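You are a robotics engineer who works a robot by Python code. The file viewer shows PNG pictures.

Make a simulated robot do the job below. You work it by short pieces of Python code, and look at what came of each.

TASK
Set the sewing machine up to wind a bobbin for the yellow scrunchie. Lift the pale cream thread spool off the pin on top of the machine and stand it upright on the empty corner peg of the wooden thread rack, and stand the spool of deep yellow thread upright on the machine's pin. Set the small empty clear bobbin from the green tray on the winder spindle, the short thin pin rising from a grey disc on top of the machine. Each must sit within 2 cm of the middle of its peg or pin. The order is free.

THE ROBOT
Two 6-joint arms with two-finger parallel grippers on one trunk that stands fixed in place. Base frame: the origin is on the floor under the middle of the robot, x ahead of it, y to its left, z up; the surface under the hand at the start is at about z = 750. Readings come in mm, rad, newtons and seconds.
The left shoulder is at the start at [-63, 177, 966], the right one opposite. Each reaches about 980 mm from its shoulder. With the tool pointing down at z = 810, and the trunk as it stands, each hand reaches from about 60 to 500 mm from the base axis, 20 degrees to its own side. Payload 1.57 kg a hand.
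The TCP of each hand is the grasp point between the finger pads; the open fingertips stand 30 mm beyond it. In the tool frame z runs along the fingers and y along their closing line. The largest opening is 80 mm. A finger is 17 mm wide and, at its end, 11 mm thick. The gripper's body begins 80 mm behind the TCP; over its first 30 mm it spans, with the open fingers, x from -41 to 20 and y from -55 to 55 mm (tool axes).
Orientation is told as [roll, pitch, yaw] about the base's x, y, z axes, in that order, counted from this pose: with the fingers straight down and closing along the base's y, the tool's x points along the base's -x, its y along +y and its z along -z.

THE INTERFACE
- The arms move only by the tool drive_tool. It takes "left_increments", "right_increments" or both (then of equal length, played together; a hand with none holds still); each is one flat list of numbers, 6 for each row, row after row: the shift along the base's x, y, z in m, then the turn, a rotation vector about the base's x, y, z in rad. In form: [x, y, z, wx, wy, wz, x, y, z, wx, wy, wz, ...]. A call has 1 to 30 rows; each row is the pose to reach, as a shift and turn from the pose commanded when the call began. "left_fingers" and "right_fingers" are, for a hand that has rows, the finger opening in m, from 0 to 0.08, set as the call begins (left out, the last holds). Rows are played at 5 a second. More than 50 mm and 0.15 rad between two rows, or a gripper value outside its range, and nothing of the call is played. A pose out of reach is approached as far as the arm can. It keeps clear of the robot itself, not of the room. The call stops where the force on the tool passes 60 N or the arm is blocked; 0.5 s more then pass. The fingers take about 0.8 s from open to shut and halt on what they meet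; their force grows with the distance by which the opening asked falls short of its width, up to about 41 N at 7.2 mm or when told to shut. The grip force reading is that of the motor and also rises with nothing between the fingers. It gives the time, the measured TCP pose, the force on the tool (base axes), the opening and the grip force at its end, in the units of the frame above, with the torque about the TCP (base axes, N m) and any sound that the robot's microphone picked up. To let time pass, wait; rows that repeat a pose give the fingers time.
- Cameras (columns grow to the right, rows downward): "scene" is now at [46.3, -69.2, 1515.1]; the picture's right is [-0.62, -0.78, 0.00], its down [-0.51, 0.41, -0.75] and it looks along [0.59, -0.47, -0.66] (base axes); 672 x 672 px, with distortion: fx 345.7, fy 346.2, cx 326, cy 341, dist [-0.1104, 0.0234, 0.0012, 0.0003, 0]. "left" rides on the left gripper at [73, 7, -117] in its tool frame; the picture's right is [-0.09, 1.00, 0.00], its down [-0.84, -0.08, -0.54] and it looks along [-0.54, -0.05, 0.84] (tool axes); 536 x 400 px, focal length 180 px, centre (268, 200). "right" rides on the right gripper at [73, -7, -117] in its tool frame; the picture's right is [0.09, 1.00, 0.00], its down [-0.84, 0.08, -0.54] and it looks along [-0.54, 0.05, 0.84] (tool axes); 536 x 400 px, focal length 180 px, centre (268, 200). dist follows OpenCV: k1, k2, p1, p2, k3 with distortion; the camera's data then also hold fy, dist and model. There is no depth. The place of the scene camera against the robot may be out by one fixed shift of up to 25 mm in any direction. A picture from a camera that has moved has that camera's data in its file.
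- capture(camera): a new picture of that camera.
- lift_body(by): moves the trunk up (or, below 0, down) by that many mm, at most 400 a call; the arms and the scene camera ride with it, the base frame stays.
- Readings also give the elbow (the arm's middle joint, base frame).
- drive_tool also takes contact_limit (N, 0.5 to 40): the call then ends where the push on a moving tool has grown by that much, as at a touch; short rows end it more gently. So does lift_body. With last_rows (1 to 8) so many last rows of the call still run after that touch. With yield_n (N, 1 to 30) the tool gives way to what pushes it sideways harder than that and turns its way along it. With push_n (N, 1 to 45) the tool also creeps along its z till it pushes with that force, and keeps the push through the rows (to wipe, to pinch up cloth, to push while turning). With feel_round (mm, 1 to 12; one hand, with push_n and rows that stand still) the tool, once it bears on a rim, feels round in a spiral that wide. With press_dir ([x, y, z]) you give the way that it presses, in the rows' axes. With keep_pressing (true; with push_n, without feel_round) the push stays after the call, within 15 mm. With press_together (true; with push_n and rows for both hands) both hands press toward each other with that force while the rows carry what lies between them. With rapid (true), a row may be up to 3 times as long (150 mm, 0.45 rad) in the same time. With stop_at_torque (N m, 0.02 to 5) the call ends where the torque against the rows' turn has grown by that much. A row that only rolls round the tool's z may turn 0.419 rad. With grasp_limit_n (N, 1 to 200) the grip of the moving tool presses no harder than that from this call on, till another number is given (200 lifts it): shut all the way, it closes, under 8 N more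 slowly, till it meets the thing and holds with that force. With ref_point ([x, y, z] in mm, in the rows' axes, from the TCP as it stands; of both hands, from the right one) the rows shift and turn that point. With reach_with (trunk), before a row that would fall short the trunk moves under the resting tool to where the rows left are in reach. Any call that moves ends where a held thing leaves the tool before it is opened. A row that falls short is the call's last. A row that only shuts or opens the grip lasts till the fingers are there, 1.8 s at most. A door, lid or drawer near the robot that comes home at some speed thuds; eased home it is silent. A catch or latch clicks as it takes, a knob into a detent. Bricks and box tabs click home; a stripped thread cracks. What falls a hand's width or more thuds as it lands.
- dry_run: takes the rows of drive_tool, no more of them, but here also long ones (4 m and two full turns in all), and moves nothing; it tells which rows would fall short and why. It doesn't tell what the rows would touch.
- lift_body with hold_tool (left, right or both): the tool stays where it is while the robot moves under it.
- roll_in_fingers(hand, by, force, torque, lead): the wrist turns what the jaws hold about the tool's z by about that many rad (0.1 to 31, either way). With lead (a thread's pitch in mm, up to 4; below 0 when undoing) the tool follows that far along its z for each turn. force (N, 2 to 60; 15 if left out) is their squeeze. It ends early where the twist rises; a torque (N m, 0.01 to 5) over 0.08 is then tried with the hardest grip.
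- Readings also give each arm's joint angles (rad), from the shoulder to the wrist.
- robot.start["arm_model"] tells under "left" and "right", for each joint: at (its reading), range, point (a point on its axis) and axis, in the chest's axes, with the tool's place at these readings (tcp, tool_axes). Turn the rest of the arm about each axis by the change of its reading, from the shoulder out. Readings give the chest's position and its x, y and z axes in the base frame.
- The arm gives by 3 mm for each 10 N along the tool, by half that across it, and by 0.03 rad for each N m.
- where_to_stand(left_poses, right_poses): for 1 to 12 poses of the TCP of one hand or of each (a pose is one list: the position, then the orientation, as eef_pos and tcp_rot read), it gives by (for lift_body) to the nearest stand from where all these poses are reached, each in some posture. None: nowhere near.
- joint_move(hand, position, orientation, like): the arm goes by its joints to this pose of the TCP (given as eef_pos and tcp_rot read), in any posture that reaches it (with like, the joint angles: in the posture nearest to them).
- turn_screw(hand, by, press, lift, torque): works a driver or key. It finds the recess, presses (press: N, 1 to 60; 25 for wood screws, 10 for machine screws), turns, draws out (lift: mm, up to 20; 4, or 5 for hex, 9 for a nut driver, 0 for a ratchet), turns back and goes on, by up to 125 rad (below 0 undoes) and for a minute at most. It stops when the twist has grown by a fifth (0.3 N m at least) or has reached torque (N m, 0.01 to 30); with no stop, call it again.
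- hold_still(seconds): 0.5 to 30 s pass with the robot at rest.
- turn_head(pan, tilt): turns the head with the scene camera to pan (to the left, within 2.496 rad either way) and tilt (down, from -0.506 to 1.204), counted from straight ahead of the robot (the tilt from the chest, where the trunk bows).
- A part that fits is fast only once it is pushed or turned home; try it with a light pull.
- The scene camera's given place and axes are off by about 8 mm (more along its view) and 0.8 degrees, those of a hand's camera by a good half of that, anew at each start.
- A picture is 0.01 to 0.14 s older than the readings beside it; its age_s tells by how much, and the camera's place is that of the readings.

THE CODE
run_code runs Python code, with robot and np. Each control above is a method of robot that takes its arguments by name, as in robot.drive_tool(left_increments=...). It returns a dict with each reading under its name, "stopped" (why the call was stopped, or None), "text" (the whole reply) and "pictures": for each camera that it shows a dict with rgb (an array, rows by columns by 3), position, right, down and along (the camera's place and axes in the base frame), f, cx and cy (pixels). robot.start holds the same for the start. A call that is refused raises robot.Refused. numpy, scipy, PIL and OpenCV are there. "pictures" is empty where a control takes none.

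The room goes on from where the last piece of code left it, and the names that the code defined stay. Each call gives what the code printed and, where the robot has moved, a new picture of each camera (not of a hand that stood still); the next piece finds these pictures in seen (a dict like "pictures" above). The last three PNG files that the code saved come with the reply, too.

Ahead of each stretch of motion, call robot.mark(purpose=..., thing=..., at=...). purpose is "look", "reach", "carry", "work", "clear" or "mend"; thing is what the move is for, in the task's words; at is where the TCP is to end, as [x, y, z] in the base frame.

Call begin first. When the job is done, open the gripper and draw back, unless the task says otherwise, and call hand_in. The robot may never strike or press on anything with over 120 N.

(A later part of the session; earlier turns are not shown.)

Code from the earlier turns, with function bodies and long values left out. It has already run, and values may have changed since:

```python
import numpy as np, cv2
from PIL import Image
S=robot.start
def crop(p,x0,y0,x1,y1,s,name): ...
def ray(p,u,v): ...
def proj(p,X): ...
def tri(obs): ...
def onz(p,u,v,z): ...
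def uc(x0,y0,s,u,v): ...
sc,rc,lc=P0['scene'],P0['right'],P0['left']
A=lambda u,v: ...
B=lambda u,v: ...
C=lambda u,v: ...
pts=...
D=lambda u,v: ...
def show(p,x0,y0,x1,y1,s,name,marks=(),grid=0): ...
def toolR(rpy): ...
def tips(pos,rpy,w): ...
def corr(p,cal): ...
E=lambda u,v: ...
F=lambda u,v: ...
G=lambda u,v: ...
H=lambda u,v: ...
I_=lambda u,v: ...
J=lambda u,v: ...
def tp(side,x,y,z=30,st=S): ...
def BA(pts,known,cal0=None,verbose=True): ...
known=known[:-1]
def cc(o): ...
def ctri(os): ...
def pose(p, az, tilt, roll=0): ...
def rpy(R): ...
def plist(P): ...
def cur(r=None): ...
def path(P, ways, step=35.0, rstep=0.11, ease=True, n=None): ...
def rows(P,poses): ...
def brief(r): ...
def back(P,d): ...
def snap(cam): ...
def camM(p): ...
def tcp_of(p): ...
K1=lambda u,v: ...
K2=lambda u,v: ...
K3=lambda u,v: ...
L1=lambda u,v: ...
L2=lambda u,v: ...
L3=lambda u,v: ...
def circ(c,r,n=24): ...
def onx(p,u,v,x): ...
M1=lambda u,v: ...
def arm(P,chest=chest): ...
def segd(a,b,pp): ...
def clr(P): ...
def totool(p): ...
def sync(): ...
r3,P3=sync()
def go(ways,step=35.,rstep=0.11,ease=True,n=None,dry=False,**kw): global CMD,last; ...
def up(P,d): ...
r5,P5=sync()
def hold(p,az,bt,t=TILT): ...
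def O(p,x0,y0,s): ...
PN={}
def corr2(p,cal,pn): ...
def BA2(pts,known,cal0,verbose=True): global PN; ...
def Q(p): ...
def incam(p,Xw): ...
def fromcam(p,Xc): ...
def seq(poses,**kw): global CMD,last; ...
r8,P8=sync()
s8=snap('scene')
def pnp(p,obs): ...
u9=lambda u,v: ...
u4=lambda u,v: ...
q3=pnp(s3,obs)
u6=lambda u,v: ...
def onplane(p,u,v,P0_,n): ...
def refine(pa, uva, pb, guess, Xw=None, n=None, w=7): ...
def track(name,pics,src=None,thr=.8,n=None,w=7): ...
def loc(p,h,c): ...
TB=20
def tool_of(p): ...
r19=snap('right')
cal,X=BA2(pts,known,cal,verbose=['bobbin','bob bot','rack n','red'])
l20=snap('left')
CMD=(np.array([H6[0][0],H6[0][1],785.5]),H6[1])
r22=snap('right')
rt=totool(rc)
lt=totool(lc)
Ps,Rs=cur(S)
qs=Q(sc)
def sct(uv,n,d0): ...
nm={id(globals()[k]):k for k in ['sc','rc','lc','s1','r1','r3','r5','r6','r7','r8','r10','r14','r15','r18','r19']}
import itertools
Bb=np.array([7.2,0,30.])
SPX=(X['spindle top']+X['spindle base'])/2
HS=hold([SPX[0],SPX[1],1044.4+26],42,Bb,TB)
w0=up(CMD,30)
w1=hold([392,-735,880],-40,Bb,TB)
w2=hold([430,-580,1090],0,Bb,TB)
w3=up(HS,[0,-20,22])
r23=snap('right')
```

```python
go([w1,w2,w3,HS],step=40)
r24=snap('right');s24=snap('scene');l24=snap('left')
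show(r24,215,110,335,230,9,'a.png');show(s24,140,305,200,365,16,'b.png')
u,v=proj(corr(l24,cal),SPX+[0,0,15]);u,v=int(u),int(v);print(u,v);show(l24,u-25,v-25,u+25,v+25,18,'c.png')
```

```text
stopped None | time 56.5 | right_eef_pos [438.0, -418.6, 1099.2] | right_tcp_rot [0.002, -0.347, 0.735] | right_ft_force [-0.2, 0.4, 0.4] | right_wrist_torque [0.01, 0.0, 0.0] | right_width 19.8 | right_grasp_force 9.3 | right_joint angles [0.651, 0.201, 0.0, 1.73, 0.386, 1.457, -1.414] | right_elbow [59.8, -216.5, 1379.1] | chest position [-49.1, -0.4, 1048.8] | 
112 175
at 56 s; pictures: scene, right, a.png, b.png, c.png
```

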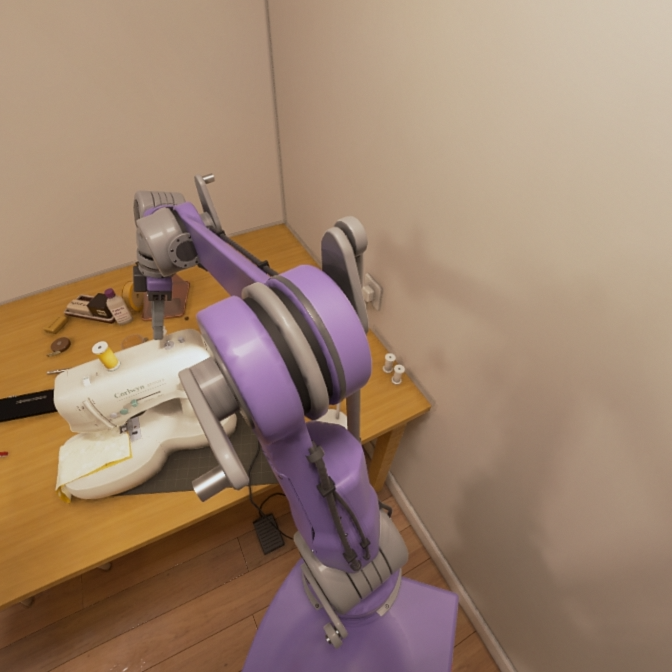

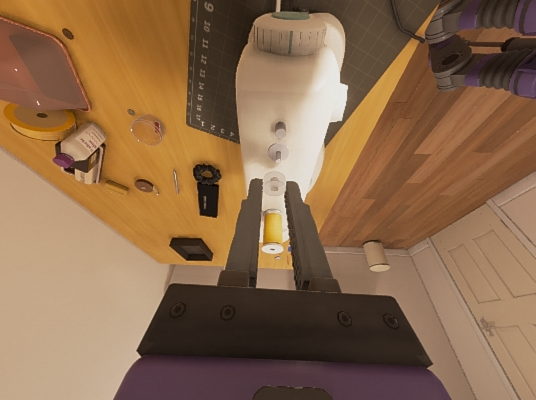

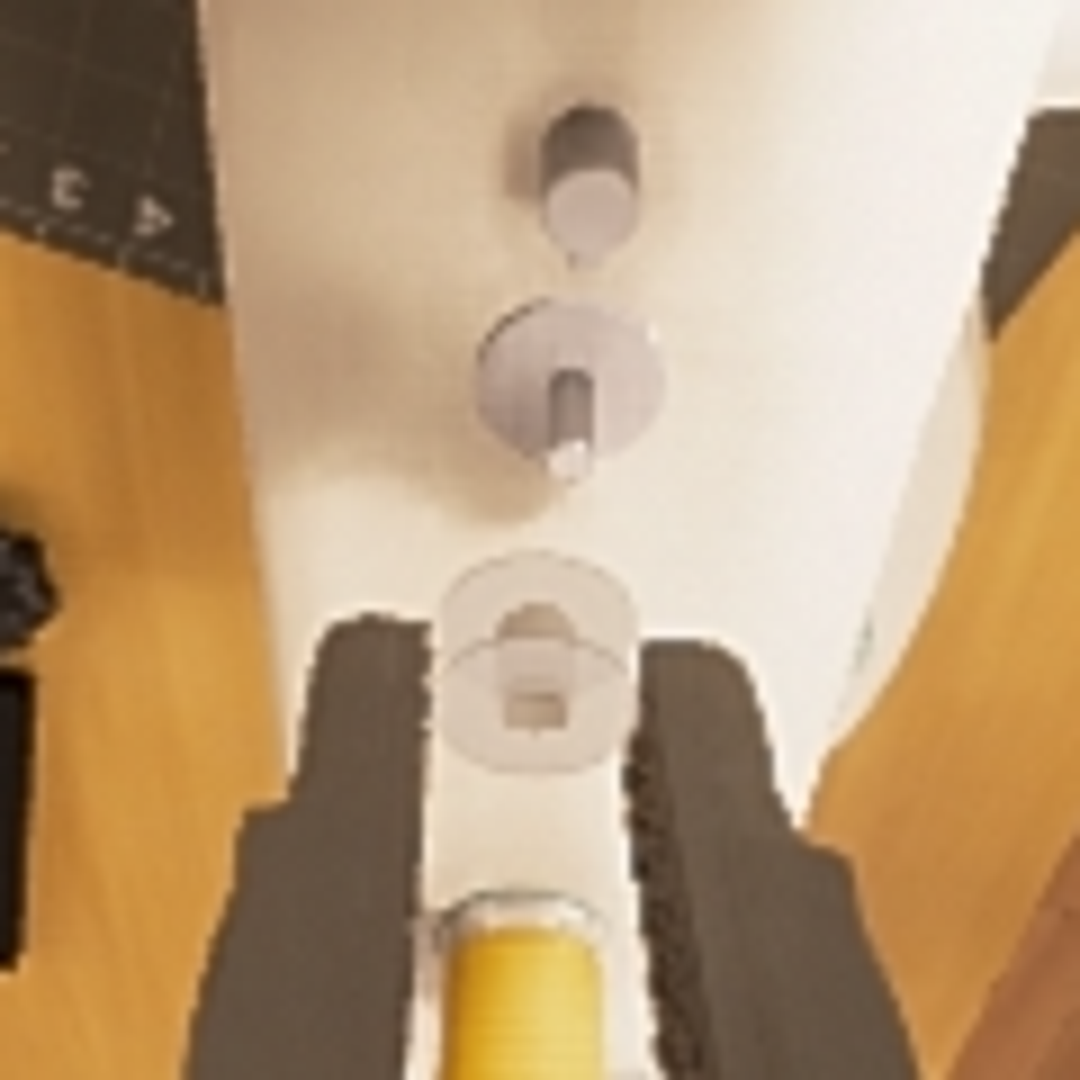

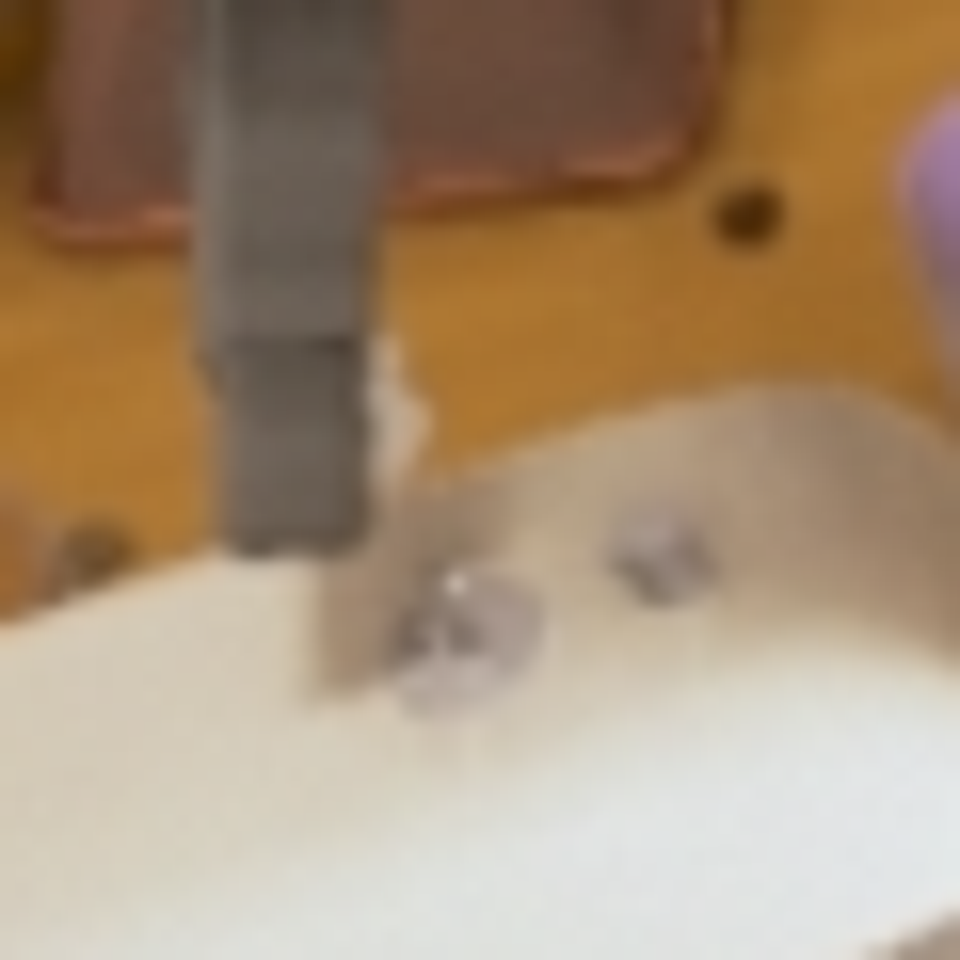

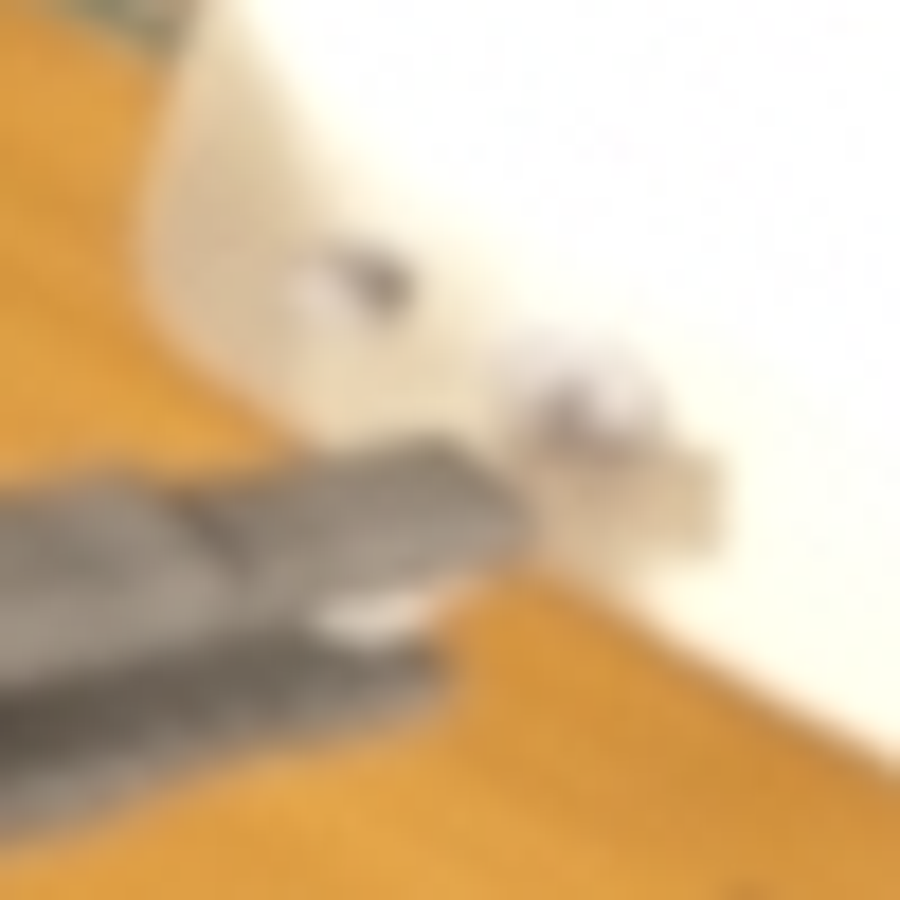

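```python
a=O(r24,215,110,9)
pts['spindle base'].append(a(571,383));pts['spindle top'].append(a(569,461))
pts['stop top']=[a(591,211),O(r3,15,50,8)(208,305),K2(243,330),O(r5,90,0,12)(30,30)][:3]
X['dot']=X['dot'];pts['dot'].append((r24,67.6,33.6))
show(r24,55,20,85,50,20,'c.png',[(67.6,33.6),proj(corr(r24,cal),X['dot'])])
cal,X=BA2(pts,known,cal,verbose=['spindle base','spindle top','stop top','dot','cream top'])
P,R=tool_of(r24);print(P,rpy(R),CMD[0])
def bob(p,depth,uv=uc(215,110,9,538,621)):
    q=Q(p);return q['position']+camM(q)@(np.array([(uv[0]-268)/180.3,(uv[1]-200)/180.3,1])*depth)
ims=[]
for dep in(160,165,170):
    Bp=bob(r24,dep);print(dep,Bp.round(1),(R.T@(Bp-P)).round(1),loc(Bp,42,X['spindle top']))
    rad=22.1/180.3*dep/2
    mk=circ(Bp,rad,16)+circ(Bp+[0,0,11.5],rad,16)+[P+R@np.array([x,19.5,z]) for x in(-7.5,7.5) for z in(30,15,0)]+[X['spindle top'],X['spindle base']]
    show(q3|{'rgb':s24['rgb']},148,320,178,352,16,'t.png',mk);ims.append(np.array(Image.open('t.png')))
Image.fromarray(np.hstack(ims)).save('a.png')
```

```text
[[ -7.   24.7   4.6   7.1  -1.    1. ]
 [ -3.1  -6.   -2.4   3.3 -12.6   0.1]
 [ -1.8  -1.3   9.2  -5.9   1.2  -2.9]]
cream top [ 518.8 -334.6 1086.4] [0.2, 0.2, 0.1, 0.1, 0.1]
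spindle base [ 437.  -416.9 1031.3] [0.2, 0.1, 0.2, 0.5, 0.2, 0.1, 0.0, 0.1, 0.4]
dot [ 693.7 -717.3  748.8] [0.3, 0.1, 0.1, 0.1]
spindle top [ 437.7 -417.1 1044.8] [0.0, 0.4, 0.1, 0.1, 0.1, 0.1]
stop top [ 418.5 -436.  1040.2] [0.3, 0.3, 0.4]
[ 437.50202283 -421.14451756 1101.3766295 ] [ 0.0009355  -0.34647574  0.72750096] [ 435.64266128 -419.808139   1101.05332366]
160 [ 439.1 -419.9 1070.1] [ 8.8 -0.1 30.1] [-8.0000e-01 -3.0000e+00  1.0701e+03]
165 [ 441.5 -417.3 1066.5] [ 6.6  0.2 34.7] [   2.7   -2.6 1066.5]
170 [ 444.  -414.7 1063. ] [ 4.4  0.5 39.2] [   6.3   -2.3 1063. ]
at 56 s; pictures: c.png, t.png, a.png
```

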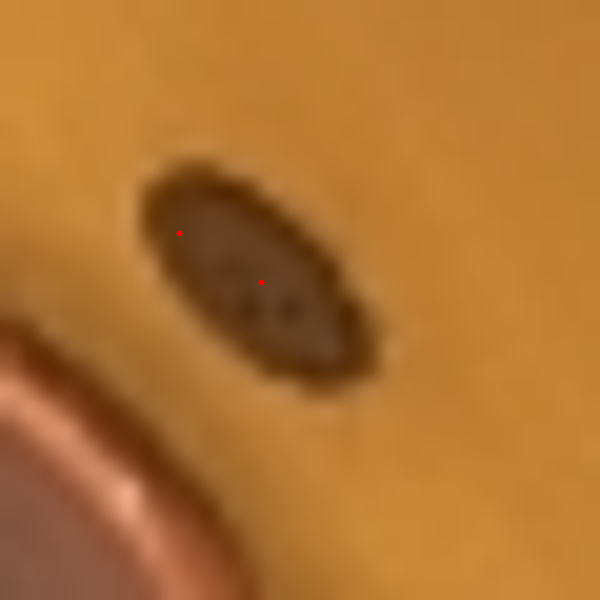

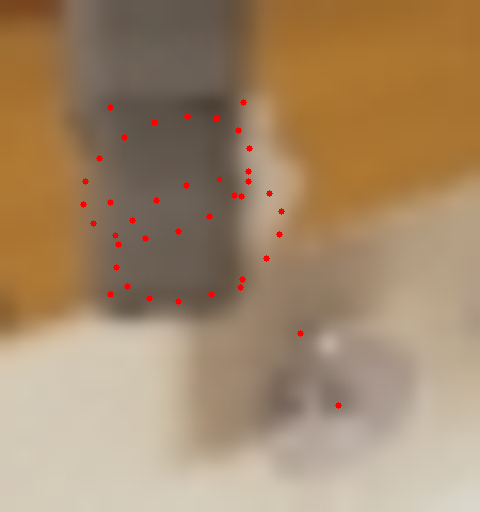

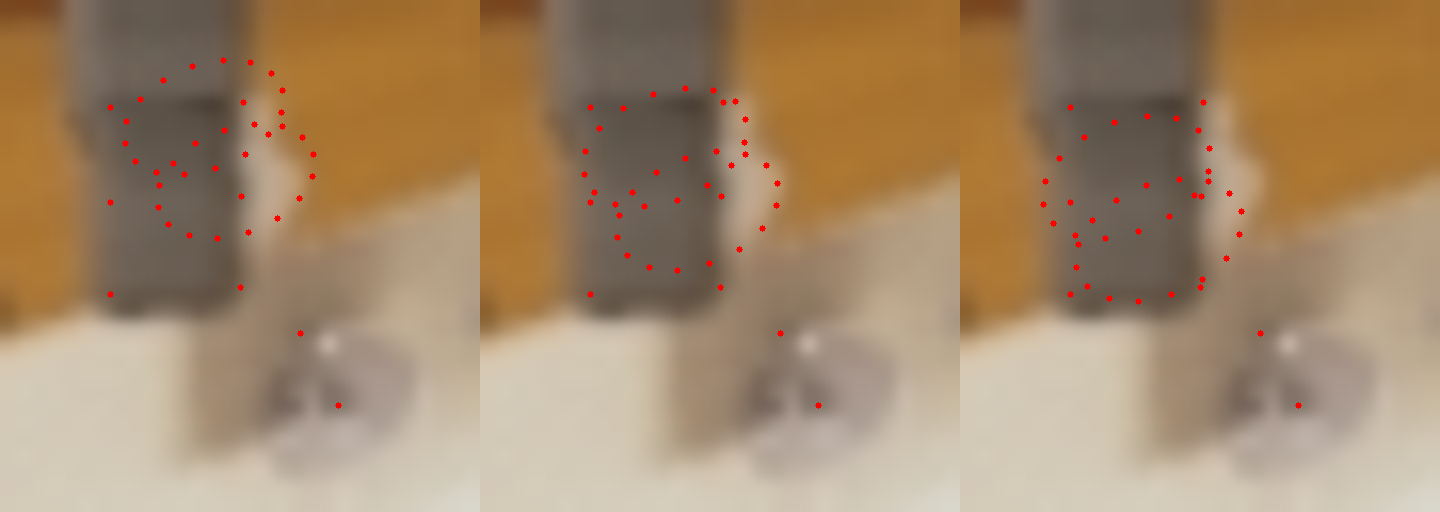

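```python
fw=np.array([np.cos(np.radians(42)),np.sin(np.radians(42)),0]);lf=np.array([-fw[1],fw[0],0])
H7=up(CMD,2.9*lf-0.6*fw+[0,0,-16])
robot.mark(purpose='carry',thing='small empty clear bobbin',at=up(H7,-22)[0].tolist())
go([H7],n=3)
r25=snap('right');s25=snap('scene')
for nme in('spindle base','stop top','dot'): track(nme,[r25],src=[o for o in pts[nme] if o[0] is r24][0],w=7,thr=.7)
cal,X=BA2(pts,known,cal,verbose=['spindle base','spindle top','stop top','dot'])
AX=(X['spindle top']+X['spindle base'])/2
for dep in(160,162): print(dep,loc(bob(r25,dep),42,AX),loc(bob(r24,dep),42,AX))
Bp=bob(r25,161)
show(Q(r25),245,120,305,205,12,'a.png',[X['spindle base'],X['spindle top'],Bp,[Bp[0],Bp[1],1044.8],[Bp[0],Bp[1],1031.3]]);show(s25,150,320,190,360,22,'b.png')
```

```text
stopped None | time 57.3 | right_eef_pos [433.6, -418.8, 1086.3] | right_tcp_rot [0.001, -0.349, 0.732] | right_ft_force [0.1, 0.7, 0.3] | right_wrist_torque [0.0, 0.01, -0.02] | right_width 19.8 | right_grasp_force 9.1 | right_joint angles [0.656, 0.202, 0.0, 1.777, 0.387, 1.459, -1.419] | right_elbow [61.5, -220.3, 1381.3] | chest position [-49.1, -0.2, 1048.8] | 
spindle base [274.8 163.8] [0.8 1.2] 0.86
stop top [276.9 145.8] [1.8 1. ] 0.97
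dot [61.8 37.5] [3.8 2.4] 0.99
[[ -7.   24.3   4.6   6.4  -1.    0.7]
 [ -3.1  -5.8  -2.7   4.3 -12.6   0. ]
 [ -1.9  -1.2   9.   -5.2   1.5  -2.9]]
spindle base [ 436.7 -416.7 1031.5] [0.3, 0.1, 0.2, 0.4, 0.3, 0.1, 0.0, 0.1, 0.4, 0.4]
dot [ 692.3 -715.6  749.8] [0.5, 0.1, 0.1, 0.0, 0.1]
spindle top [ 437.3 -416.9 1045.1] [0.0, 0.4, 0.1, 0.1, 0.1, 0.2]
stop top [ 418.  -435.7 1040.4] [0.2, 0.6, 0.3, 0.3]
160 [-2.8000e+00 -5.0000e-01  1.0545e+03] [-6.0000e-01 -3.2000e+00  1.0703e+03]
162 [-1.3000e+00 -4.0000e-01  1.0531e+03] [ 8.0000e-01 -3.1000e+00  1.0689e+03]
at 57 s; pictures: scene, right, a.png, b.png
```

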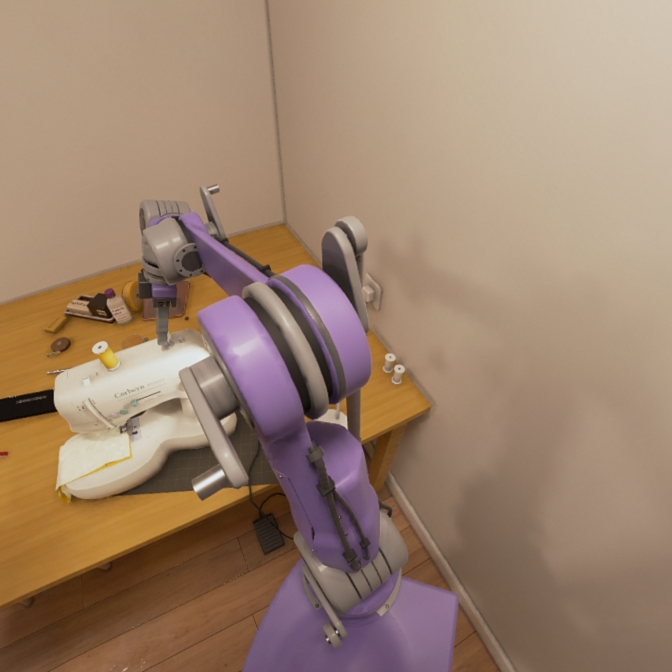

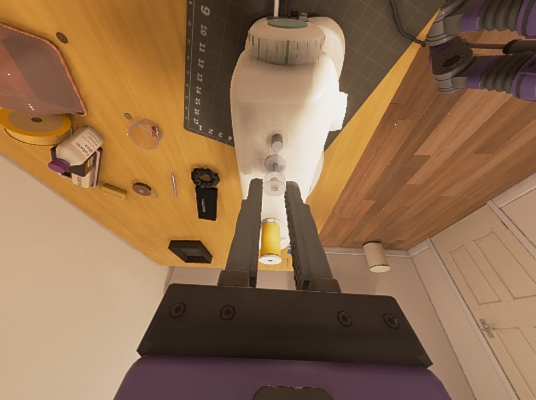

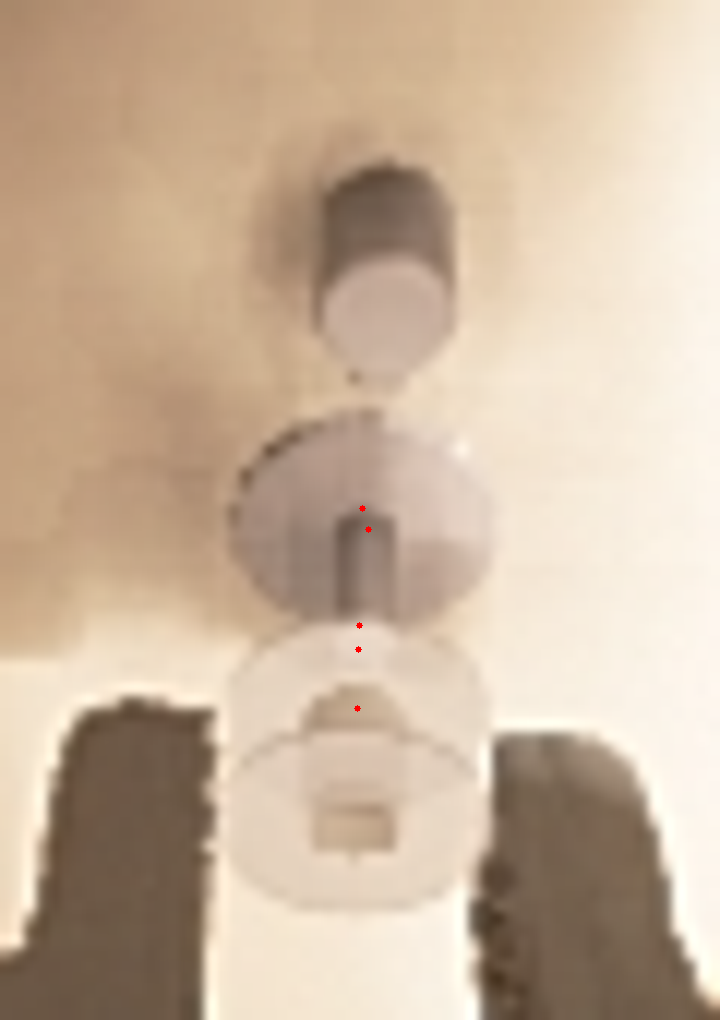

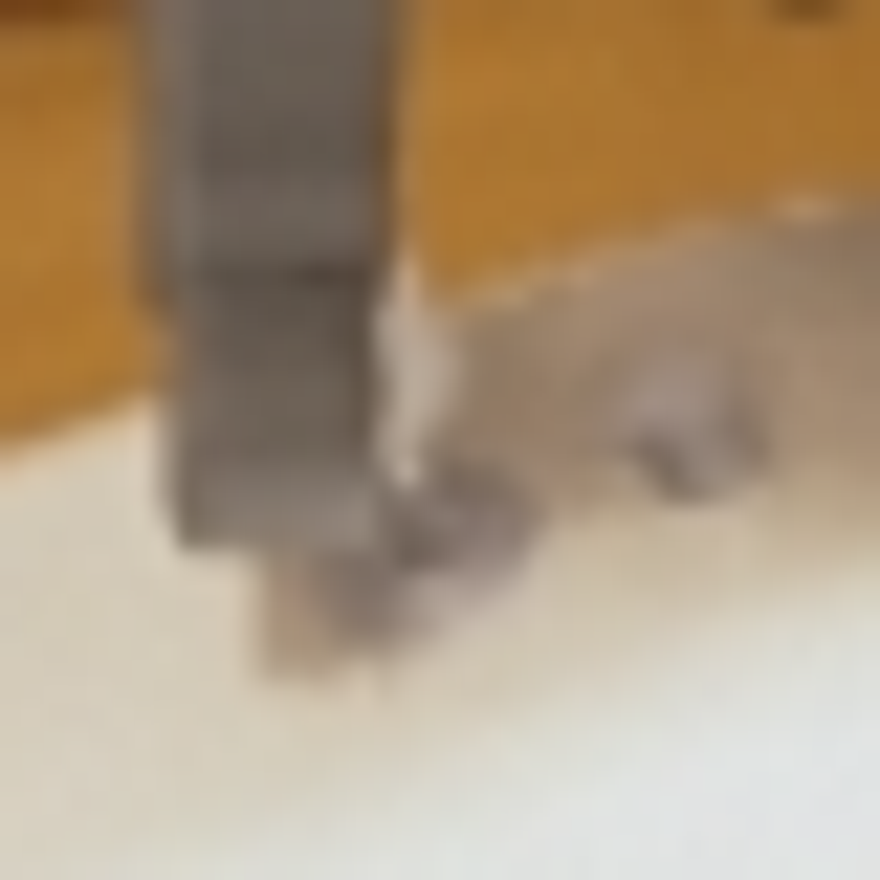

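```python
def ext(c,r): return max(proj(q3,p)[0] for p in circ(c,r,72))
q=Q(r25);dd=incam(r25,X['spindle base'])[2];rd=(497-230)/12/180.3*dd/2;print('disc r',rd)
e0=ext(X['spindle base'],rd);print(e0,(ext(bob(r24,161)+fw,10)-ext(bob(r24,161),10)))
print('pred',ext(bob(r24,161),10)-e0,ext(bob(r25,161),10)-e0)
for nme,s in(('s8',s8),('s24',s24),('s25',s25)):
    g=s['rgb'].astype(float)
    print(nme)
    for v in ((341,342,343,344,345) if nme=='s8' else (329,330,331,332,343,344) if nme=='s24' else (335,336,337,338,343,344)):
        print(v,g[v,160:180,2].astype(int))
```

```text
disc r 10.865192596779165
173.96682861178482 -0.4974302744331851
pred -6.914372028685818 -3.099390931230033
s8
341 [182 182 182 180 179 168 134 124 173 163 158 163 167 174 174 171 167 164
 153 130]
342 [183 183 181 180 180 175 146 121 135 148 159 160 161 165 173 171 166 165
 159 149]
343 [184 182 181 180 174 154 141 122 118 135 157 164 162 162 172 171 170 168
 167 166]
344 [186 182 181 180 167 157 153 130 107 120 150 163 163 164 177 176 174 175
 175 174]
345 [184 182 180 176 164 162 160 150 122 127 150 162 165 171 184 180 178 179
 181 180]
s24
329 [ 74  68  85 130 133 103  73  55  51  49  49  49  50  50  51  51  53  52
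  55  55]
330 [ 76  69  82 124 140 132 101  64  52  49  50  50  49  50  52  55  58  68
  73  78]
331 [ 80  73  72 112 142 136 113  69  54  50  51  51  54  59  68  73  87 103
 110 117]
332 [ 84  77  75 112 142 135 102  67  56  55  57  65  76  86  99 108 121 124
 128 128]
343 [119 113 113 111 104  91  98 110 112 125 137 141 140 139 154 153 153 151
 148 150]
344 [120 114 112 110  99  89 107 122 104 112 132 142 143 145 165 160 158 157
 157 158]
s25
335 [ 79  79  79  79  77  70  71 126 146 139 120 102  98 101 105 108 111 109
 108 110]
336 [ 82  80  81  80  80  76  72 117 149 148 131 106  99 100 103 107 108 103
 108 115]
337 [ 87  85  84  85  86  81  73 107 150 148 128 105  99 100 101 105 103 105
 113 123]
338 [ 89  87  86  87  87  82  76 111 150 143 120 103 100 100 104 104 105 110
 120 130]
343 [108 111 110 113 116 120 121 102  97 106 110 105 109 108 116 133 134 141
 141 144]
344 [116 113 110 112 115 117 117 101  90  95 104 111 116 116 137 152 153 155
 155 154]
at 57 s; pictures: none, as the robot has not moved
```

```python
H8=up(CMD,1.8*fw+0.45*lf+[0,0,-6])
seq([up(H8,3),H8])
r26=snap('right');s26=snap('scene')
for nme in('stop top','dot'): track(nme,[r26],src=[o for o in pts[nme] if o[0] is r25][0],w=7,thr=.7)
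pts['ytop2']=[(r24,272.0,248.6)];X['ytop2']=np.array([518.5,-334.6,1086]);
show(r24,255,235,290,262,20,'c.png',[(272.0,248.6),proj(Q(r24),X['cream top'])])
show(r26,245,120,305,205,12,'a.png');show(s26,150,320,190,360,22,'b.png')
del pts['ytop2']
g=s26['rgb'].astype(float)
for v in range(336,343):print(v,g[v,162:180,2].astype(int))
```

```text
stopped None | time 58.0 | right_eef_pos [435.2, -416.6, 1078.7] | right_tcp_rot [0.003, -0.347, 0.732] | right_ft_force [0.2, -0.1, 0.4] | right_wrist_torque [0.0, -0.01, 0.0] | right_width 19.8 | right_grasp_force 8.4 | right_joint angles [0.653, 0.206, 0.0, 1.796, 0.387, 1.459, -1.415] | right_elbow [60.8, -220.4, 1380.5] | chest position [-49.0, -0.4, 1048.8] | 
time: 58.0
stop top [276.8 148.8] [1.2 0.2] 0.96
dot [58.4 37.5] [0.6 1. ] 0.98
336 [ 73  74  73  70  64  85 148 128 106 102 100  99 100 100 101  99  98 106]
337 [ 77  77  76  73  67  94 150 139 124 107 100  99  98 102  99  97 105 118]
338 [ 78  79  79  76  68  83 148 150 139 113 100  99 101 101 101 103 112 123]
339 [ 82  82  83  82  74  80 149 152 143 118 103 101 102 102 105 105 113 114]
340 [ 89  91  92  92  87  94 155 155 136 114 105 105 105 104 100 105 106  98]
341 [ 99 100 102 104 101 111 161 152 123  97  97 105 110 110 106 113 120 105]
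342 [108 109 110 111 111 121 151 131  98  92  94  98 111 114 110 116 125 120]
at 58 s; pictures: scene, right, c.png, a.png, b.png
```

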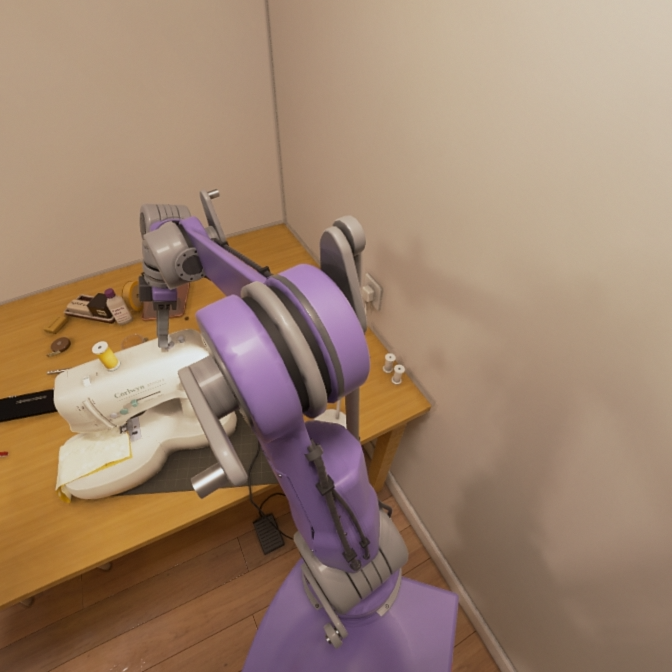

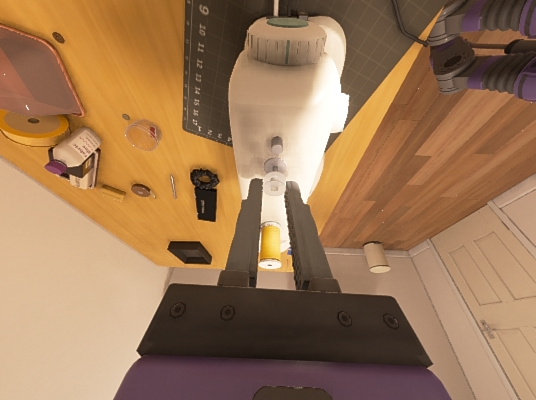

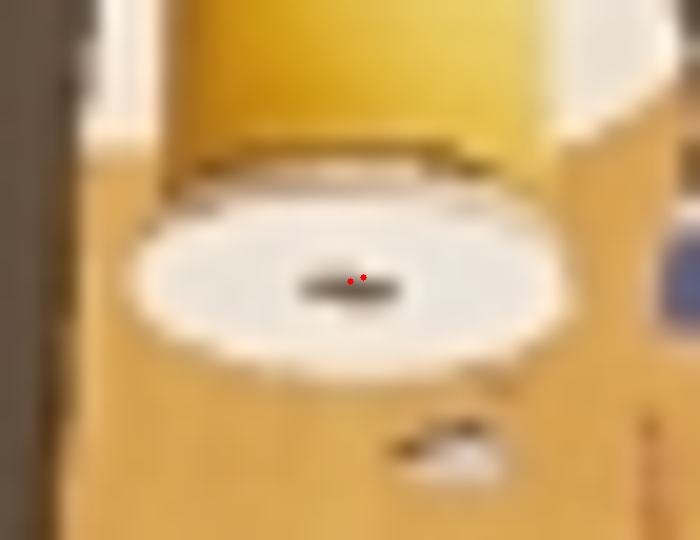

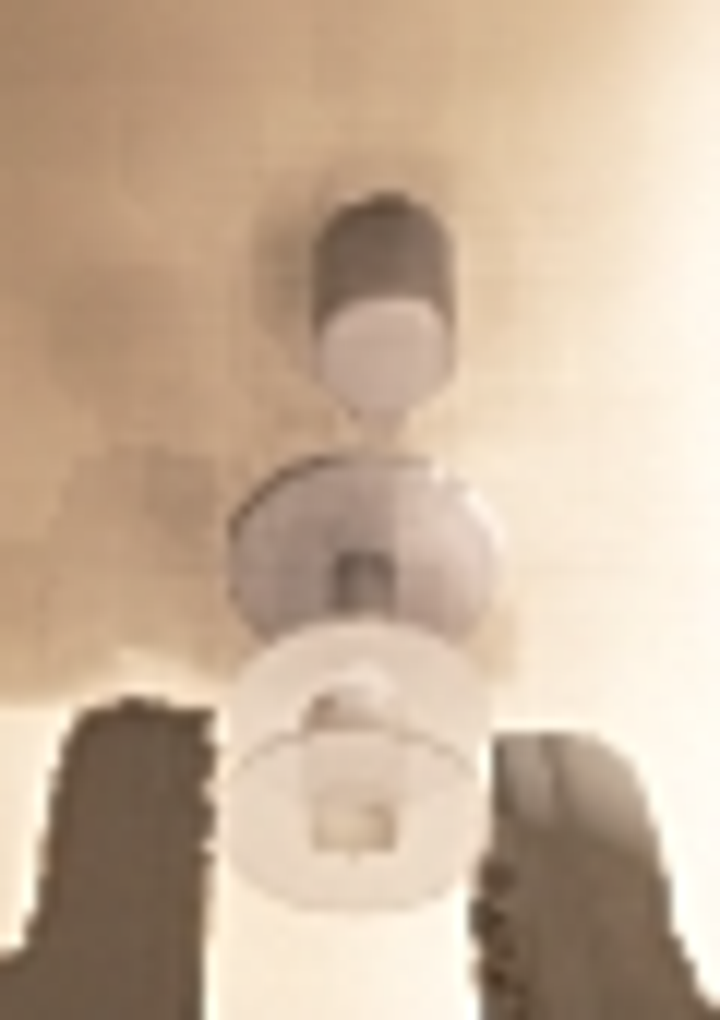

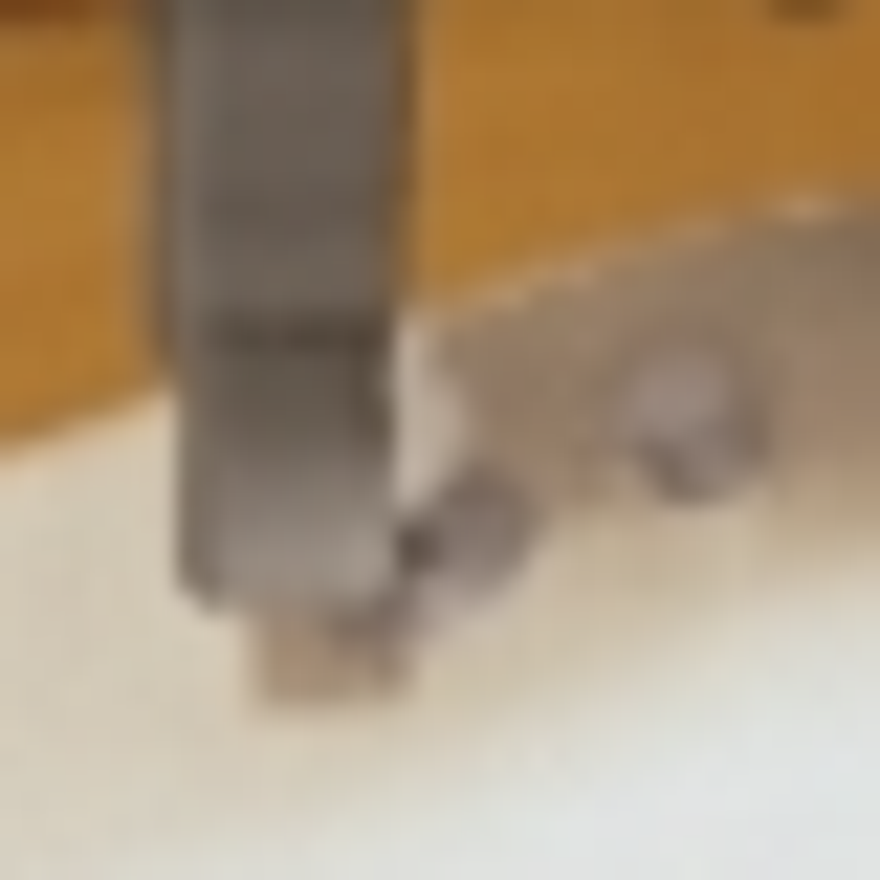

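```python
a=O(r26,245,120,12)
pts['spindle base'].append(a(364,568))
pts['cream top']+= [(r24,272.0,249.0)] if False else []
cal,X=BA2(pts,known,cal,verbose=['spindle base','spindle top'])
AX=(X['spindle top']+X['spindle base'])/2;Bp=bob(r26,161)
print(loc(Bp,42,AX),'scene pred',ext(Bp,10)-ext(X['spindle base'],rd),'meas',170.7-173.55,(proj(Q(r26),X['spindle top'])-[245,120])*12+5.5)
```

```text
[[ -6.9  24.3   4.6   6.4  -1.    0.8]
 [ -3.1  -5.8  -2.8   4.6 -12.5   0.2]
 [ -1.9  -1.2   8.9  -5.2   1.7  -2.9]]
spindle base [ 436.5 -416.6 1031.7] [0.3, 0.1, 0.2, 0.4, 0.4, 0.1, 0.0, 0.1, 0.3, 0.4, 0.3]
spindle top [ 437.2 -416.8 1045.2] [0.0, 0.4, 0.1, 0.1, 0.1, 0.2]
[-1.4000e+00 -3.0000e-01  1.0488e+03] scene pred -2.5888851619921525 meas -2.8500000000000227 [356.67908621 688.77579765]
at 58 s; pictures: none, as the robot has not moved
```

```python
H9=up(CMD,1.0*fw+0.4*lf)
dz=[0.7,1.5,2.3,3.1,4,5,6.5,8.5,10.5,12.5,14,15.2,16.2,17,17.8,18.6,19.4]
seq([up(H9,-d) for d in dz],contact_limit=2.5)
print(H9[0][2]-cur()[0][2])
r27=snap('right');s27=snap('scene')
show(r27,245,130,305,205,12,'a.png');show(s27,150,320,190,360,22,'b.png')
```

```text
stopped stopped in row 3 (right hand): the force on the tool changed by as much as was asked; the commanded pose now lies on the row's line, as far along as the tool got | time 59.1 | right_eef_pos [435.6, -416.4, 1078.8] | right_tcp_rot [0.003, -0.347, 0.732] | right_ft_force [-0.2, -0.7, 0.0] | right_wrist_torque [-0.03, 0.0, 0.0] | right_width 19.8 | right_grasp_force 9.2 | right_joint angles [0.651, 0.208, 0.0, 1.794, 0.386, 1.459, -1.414] | right_elbow [58.4, -218.8, 1378.1] | chest position [-49.1, -0.3, 1048.8] | 
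time: 59.1
0.2533236555223084
at 59 s; pictures: scene, a.png, b.png
```

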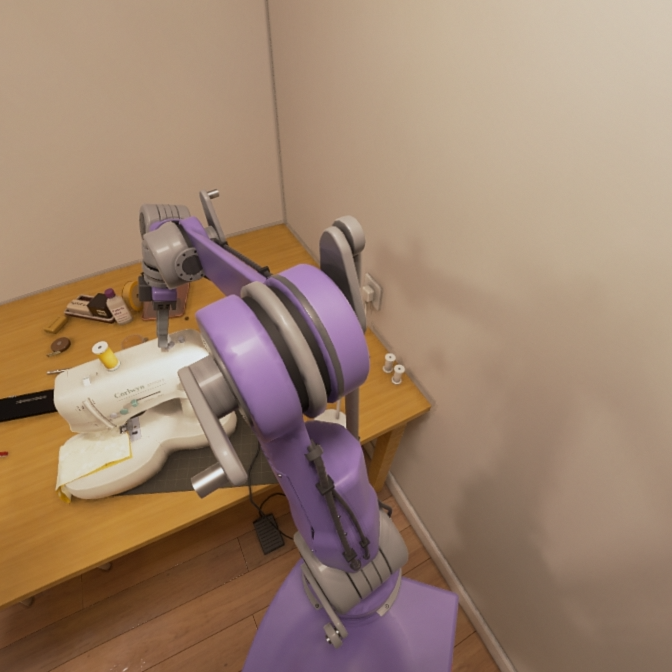

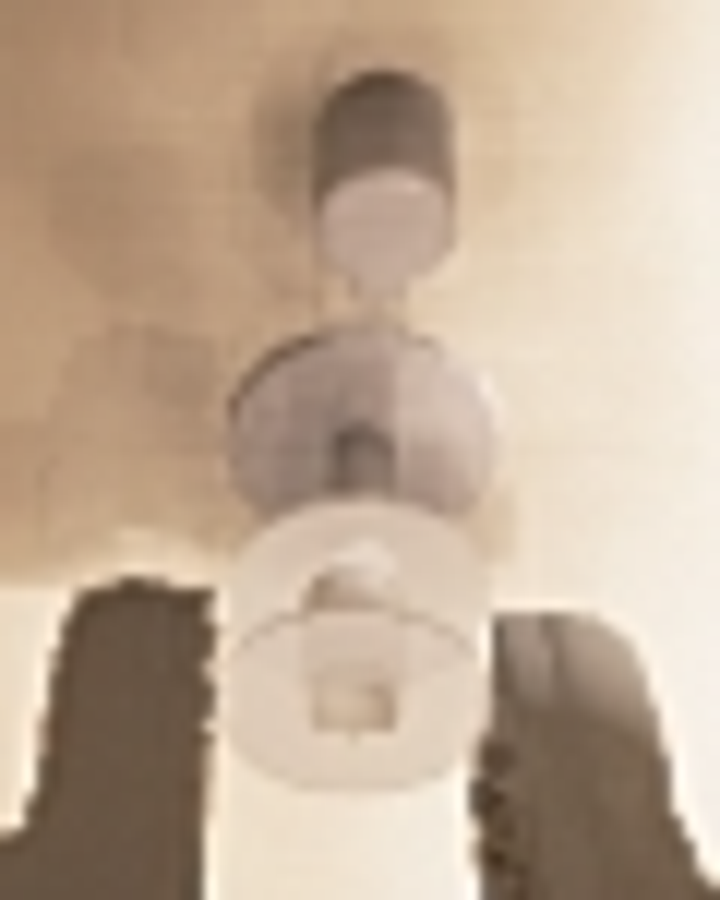

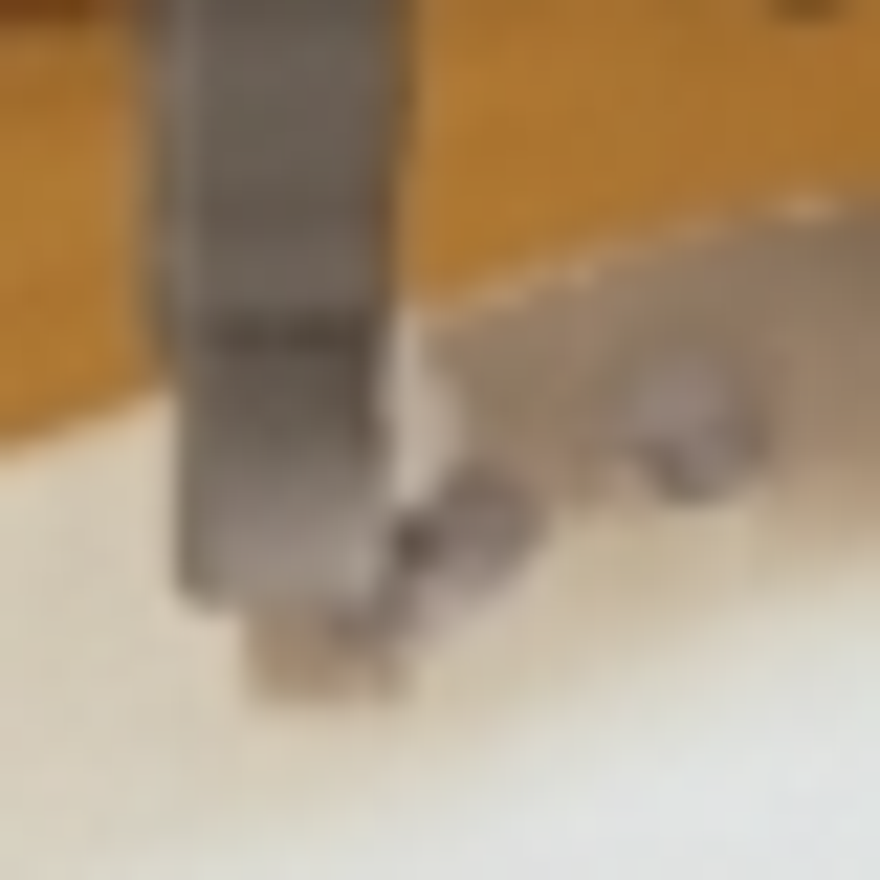

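```python
CMD=(np.array([H9[0][0],H9[0][1],1078.8]),H9[1])
H10=up(CMD,-1.9*fw+0.3*lf)
robot.mark(purpose='carry',thing='small empty clear bobbin',at=up(H10,-14)[0].tolist())
dz=[-0.6,0,0.8,1.6,2.5,3.5,5,7,9,11,12.3,13.3,14.1,14.9,15.7,16.5]
seq([up(CMD,-0.8*fw+[0,0,0.8])]+[up(H10,-d) for d in dz],contact_limit=2.5)
print(H10[0][2]-cur()[0][2])
r28=snap('right');s28=snap('scene')
show(r28,245,130,305,205,12,'a.png');show(s28,150,320,190,360,22,'b.png')
```

```text
stopped stopped in row 15 (right hand): the force on the tool changed by as much as was asked; the commanded pose now lies on the row's line, as far along as the tool got | time 62.6 | right_eef_pos [432.3, -417.8, 1064.4] | right_tcp_rot [0.001, -0.347, 0.732] | right_ft_force [0.5, 0.1, 0.4] | right_wrist_torque [0.03, 0.02, 0.03] | right_width 19.8 | right_grasp_force 9.0 | right_joint angles [0.654, 0.218, 0.0, 1.84, 0.387, 1.459, -1.417] | right_elbow [65.4, -222.7, 1379.2] | chest position [-49.1, -0.3, 1048.8] | 
time: 62.6
14.399999999999864
at 63 s; pictures: scene, right, a.png, b.png
```

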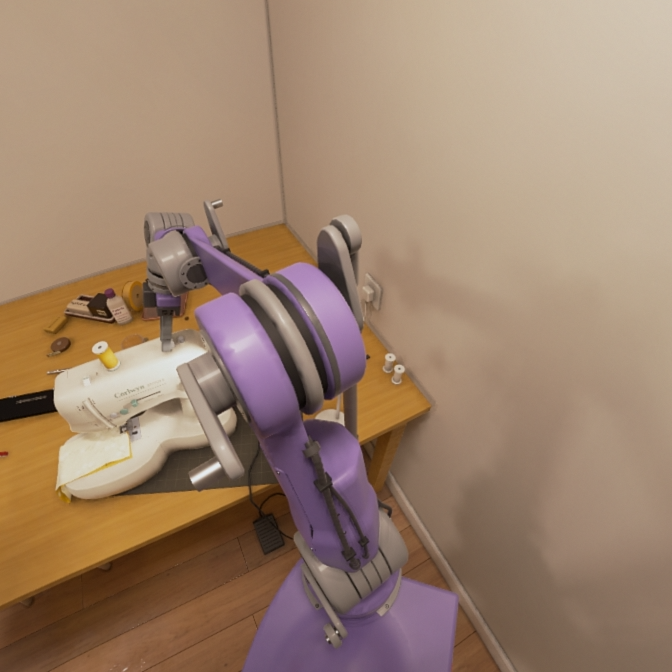

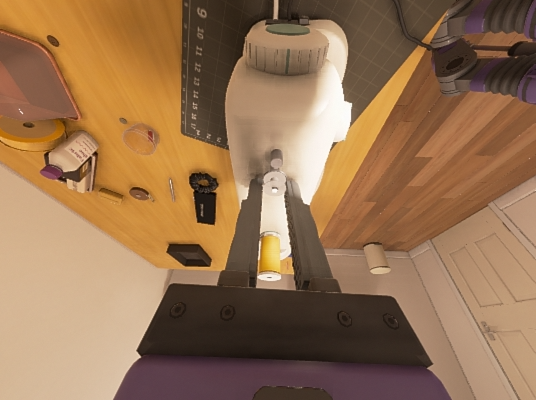

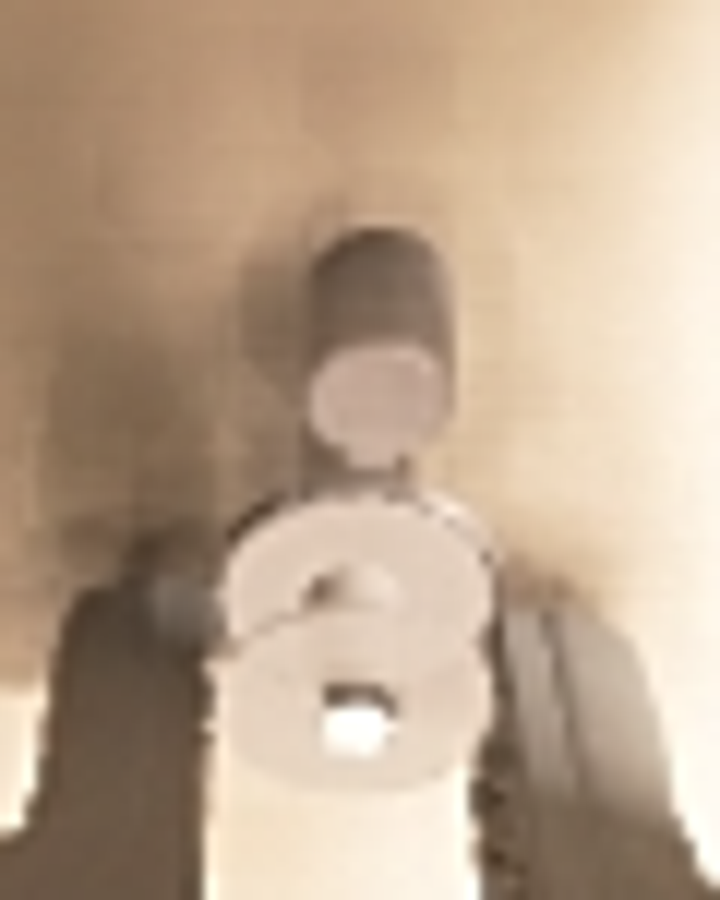

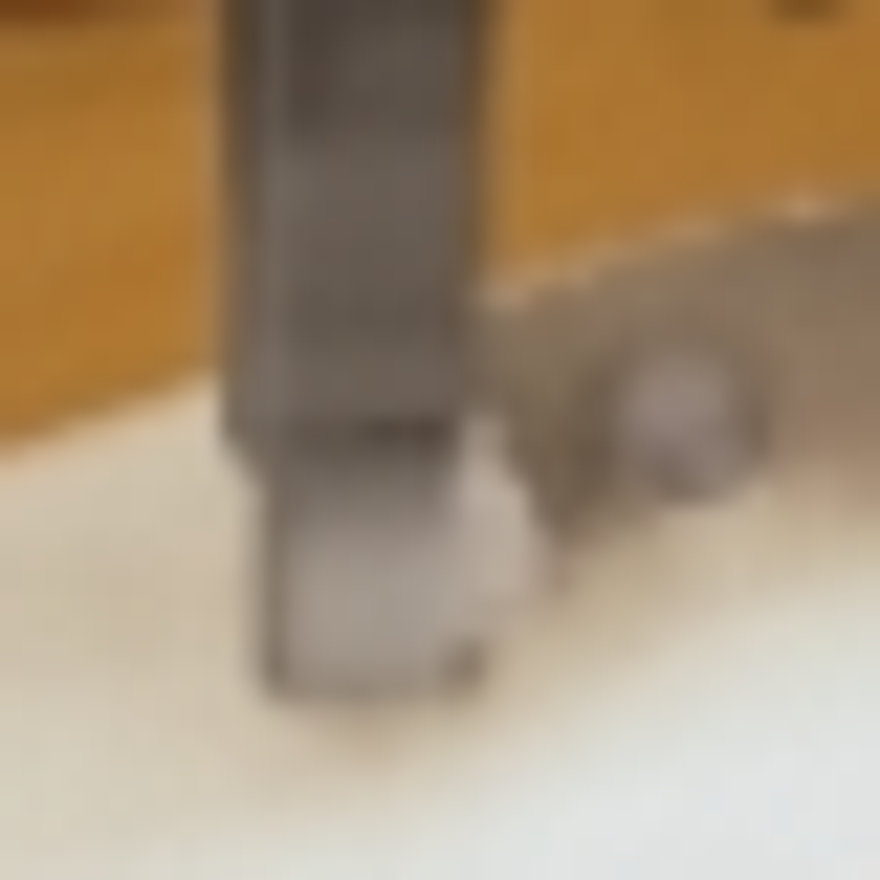

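```python
CMD=(np.array([H10[0][0],H10[0][1],1064.6]),H10[1]);PB=CMD
END=up(PB,[-25,15,130])
robot.mark(purpose='clear',thing='small empty clear bobbin',at=END[0].tolist())
last=robot.drive_tool(right_increments=[0]*6,right_fingers=0.034);brief(last)
go([up(PB,35),END],step=22,right_fingers=0.05)
r29=snap('right');s29=snap('scene');l29=snap('left')
show(r29,220,60,360,200,7,'a.png');show(s29,60,300,220,400,7,'b.png');show(l29,0,100,180,230,6,'c.png')
```

```text
stopped None | time 63.1 | right_eef_pos [432.3, -417.8, 1064.4] | right_tcp_rot [0.001, -0.347, 0.732] | right_ft_force [-0.9, -0.2, 0.4] | right_wrist_torque [-0.02, -0.01, -0.02] | right_width 33.7 | right_grasp_force 0.1 | right_joint angles [0.654, 0.218, 0.0, 1.84, 0.387, 1.459, -1.417] | right_elbow [65.4, -222.7, 1379.2] | chest position [-49.1, -0.3, 1048.8] | 
stopped None | time 65.2 | right_eef_pos [409.5, -403.9, 1193.6] | right_tcp_rot [0.001, -0.347, 0.732] | right_ft_force [-0.8, -0.7, 0.4] | right_wrist_torque [-0.01, 0.01, 0.0] | right_width 49.5 | right_grasp_force 0.1 | right_joint angles [0.674, 0.086, 0.0, 1.456, 0.389, 1.466, -1.435] | right_elbow [29.7, -194.0, 1386.2] | chest position [-49.2, -0.3, 1048.8] |
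at 65 s; pictures: scene, right, a.png, b.png, c.png
```

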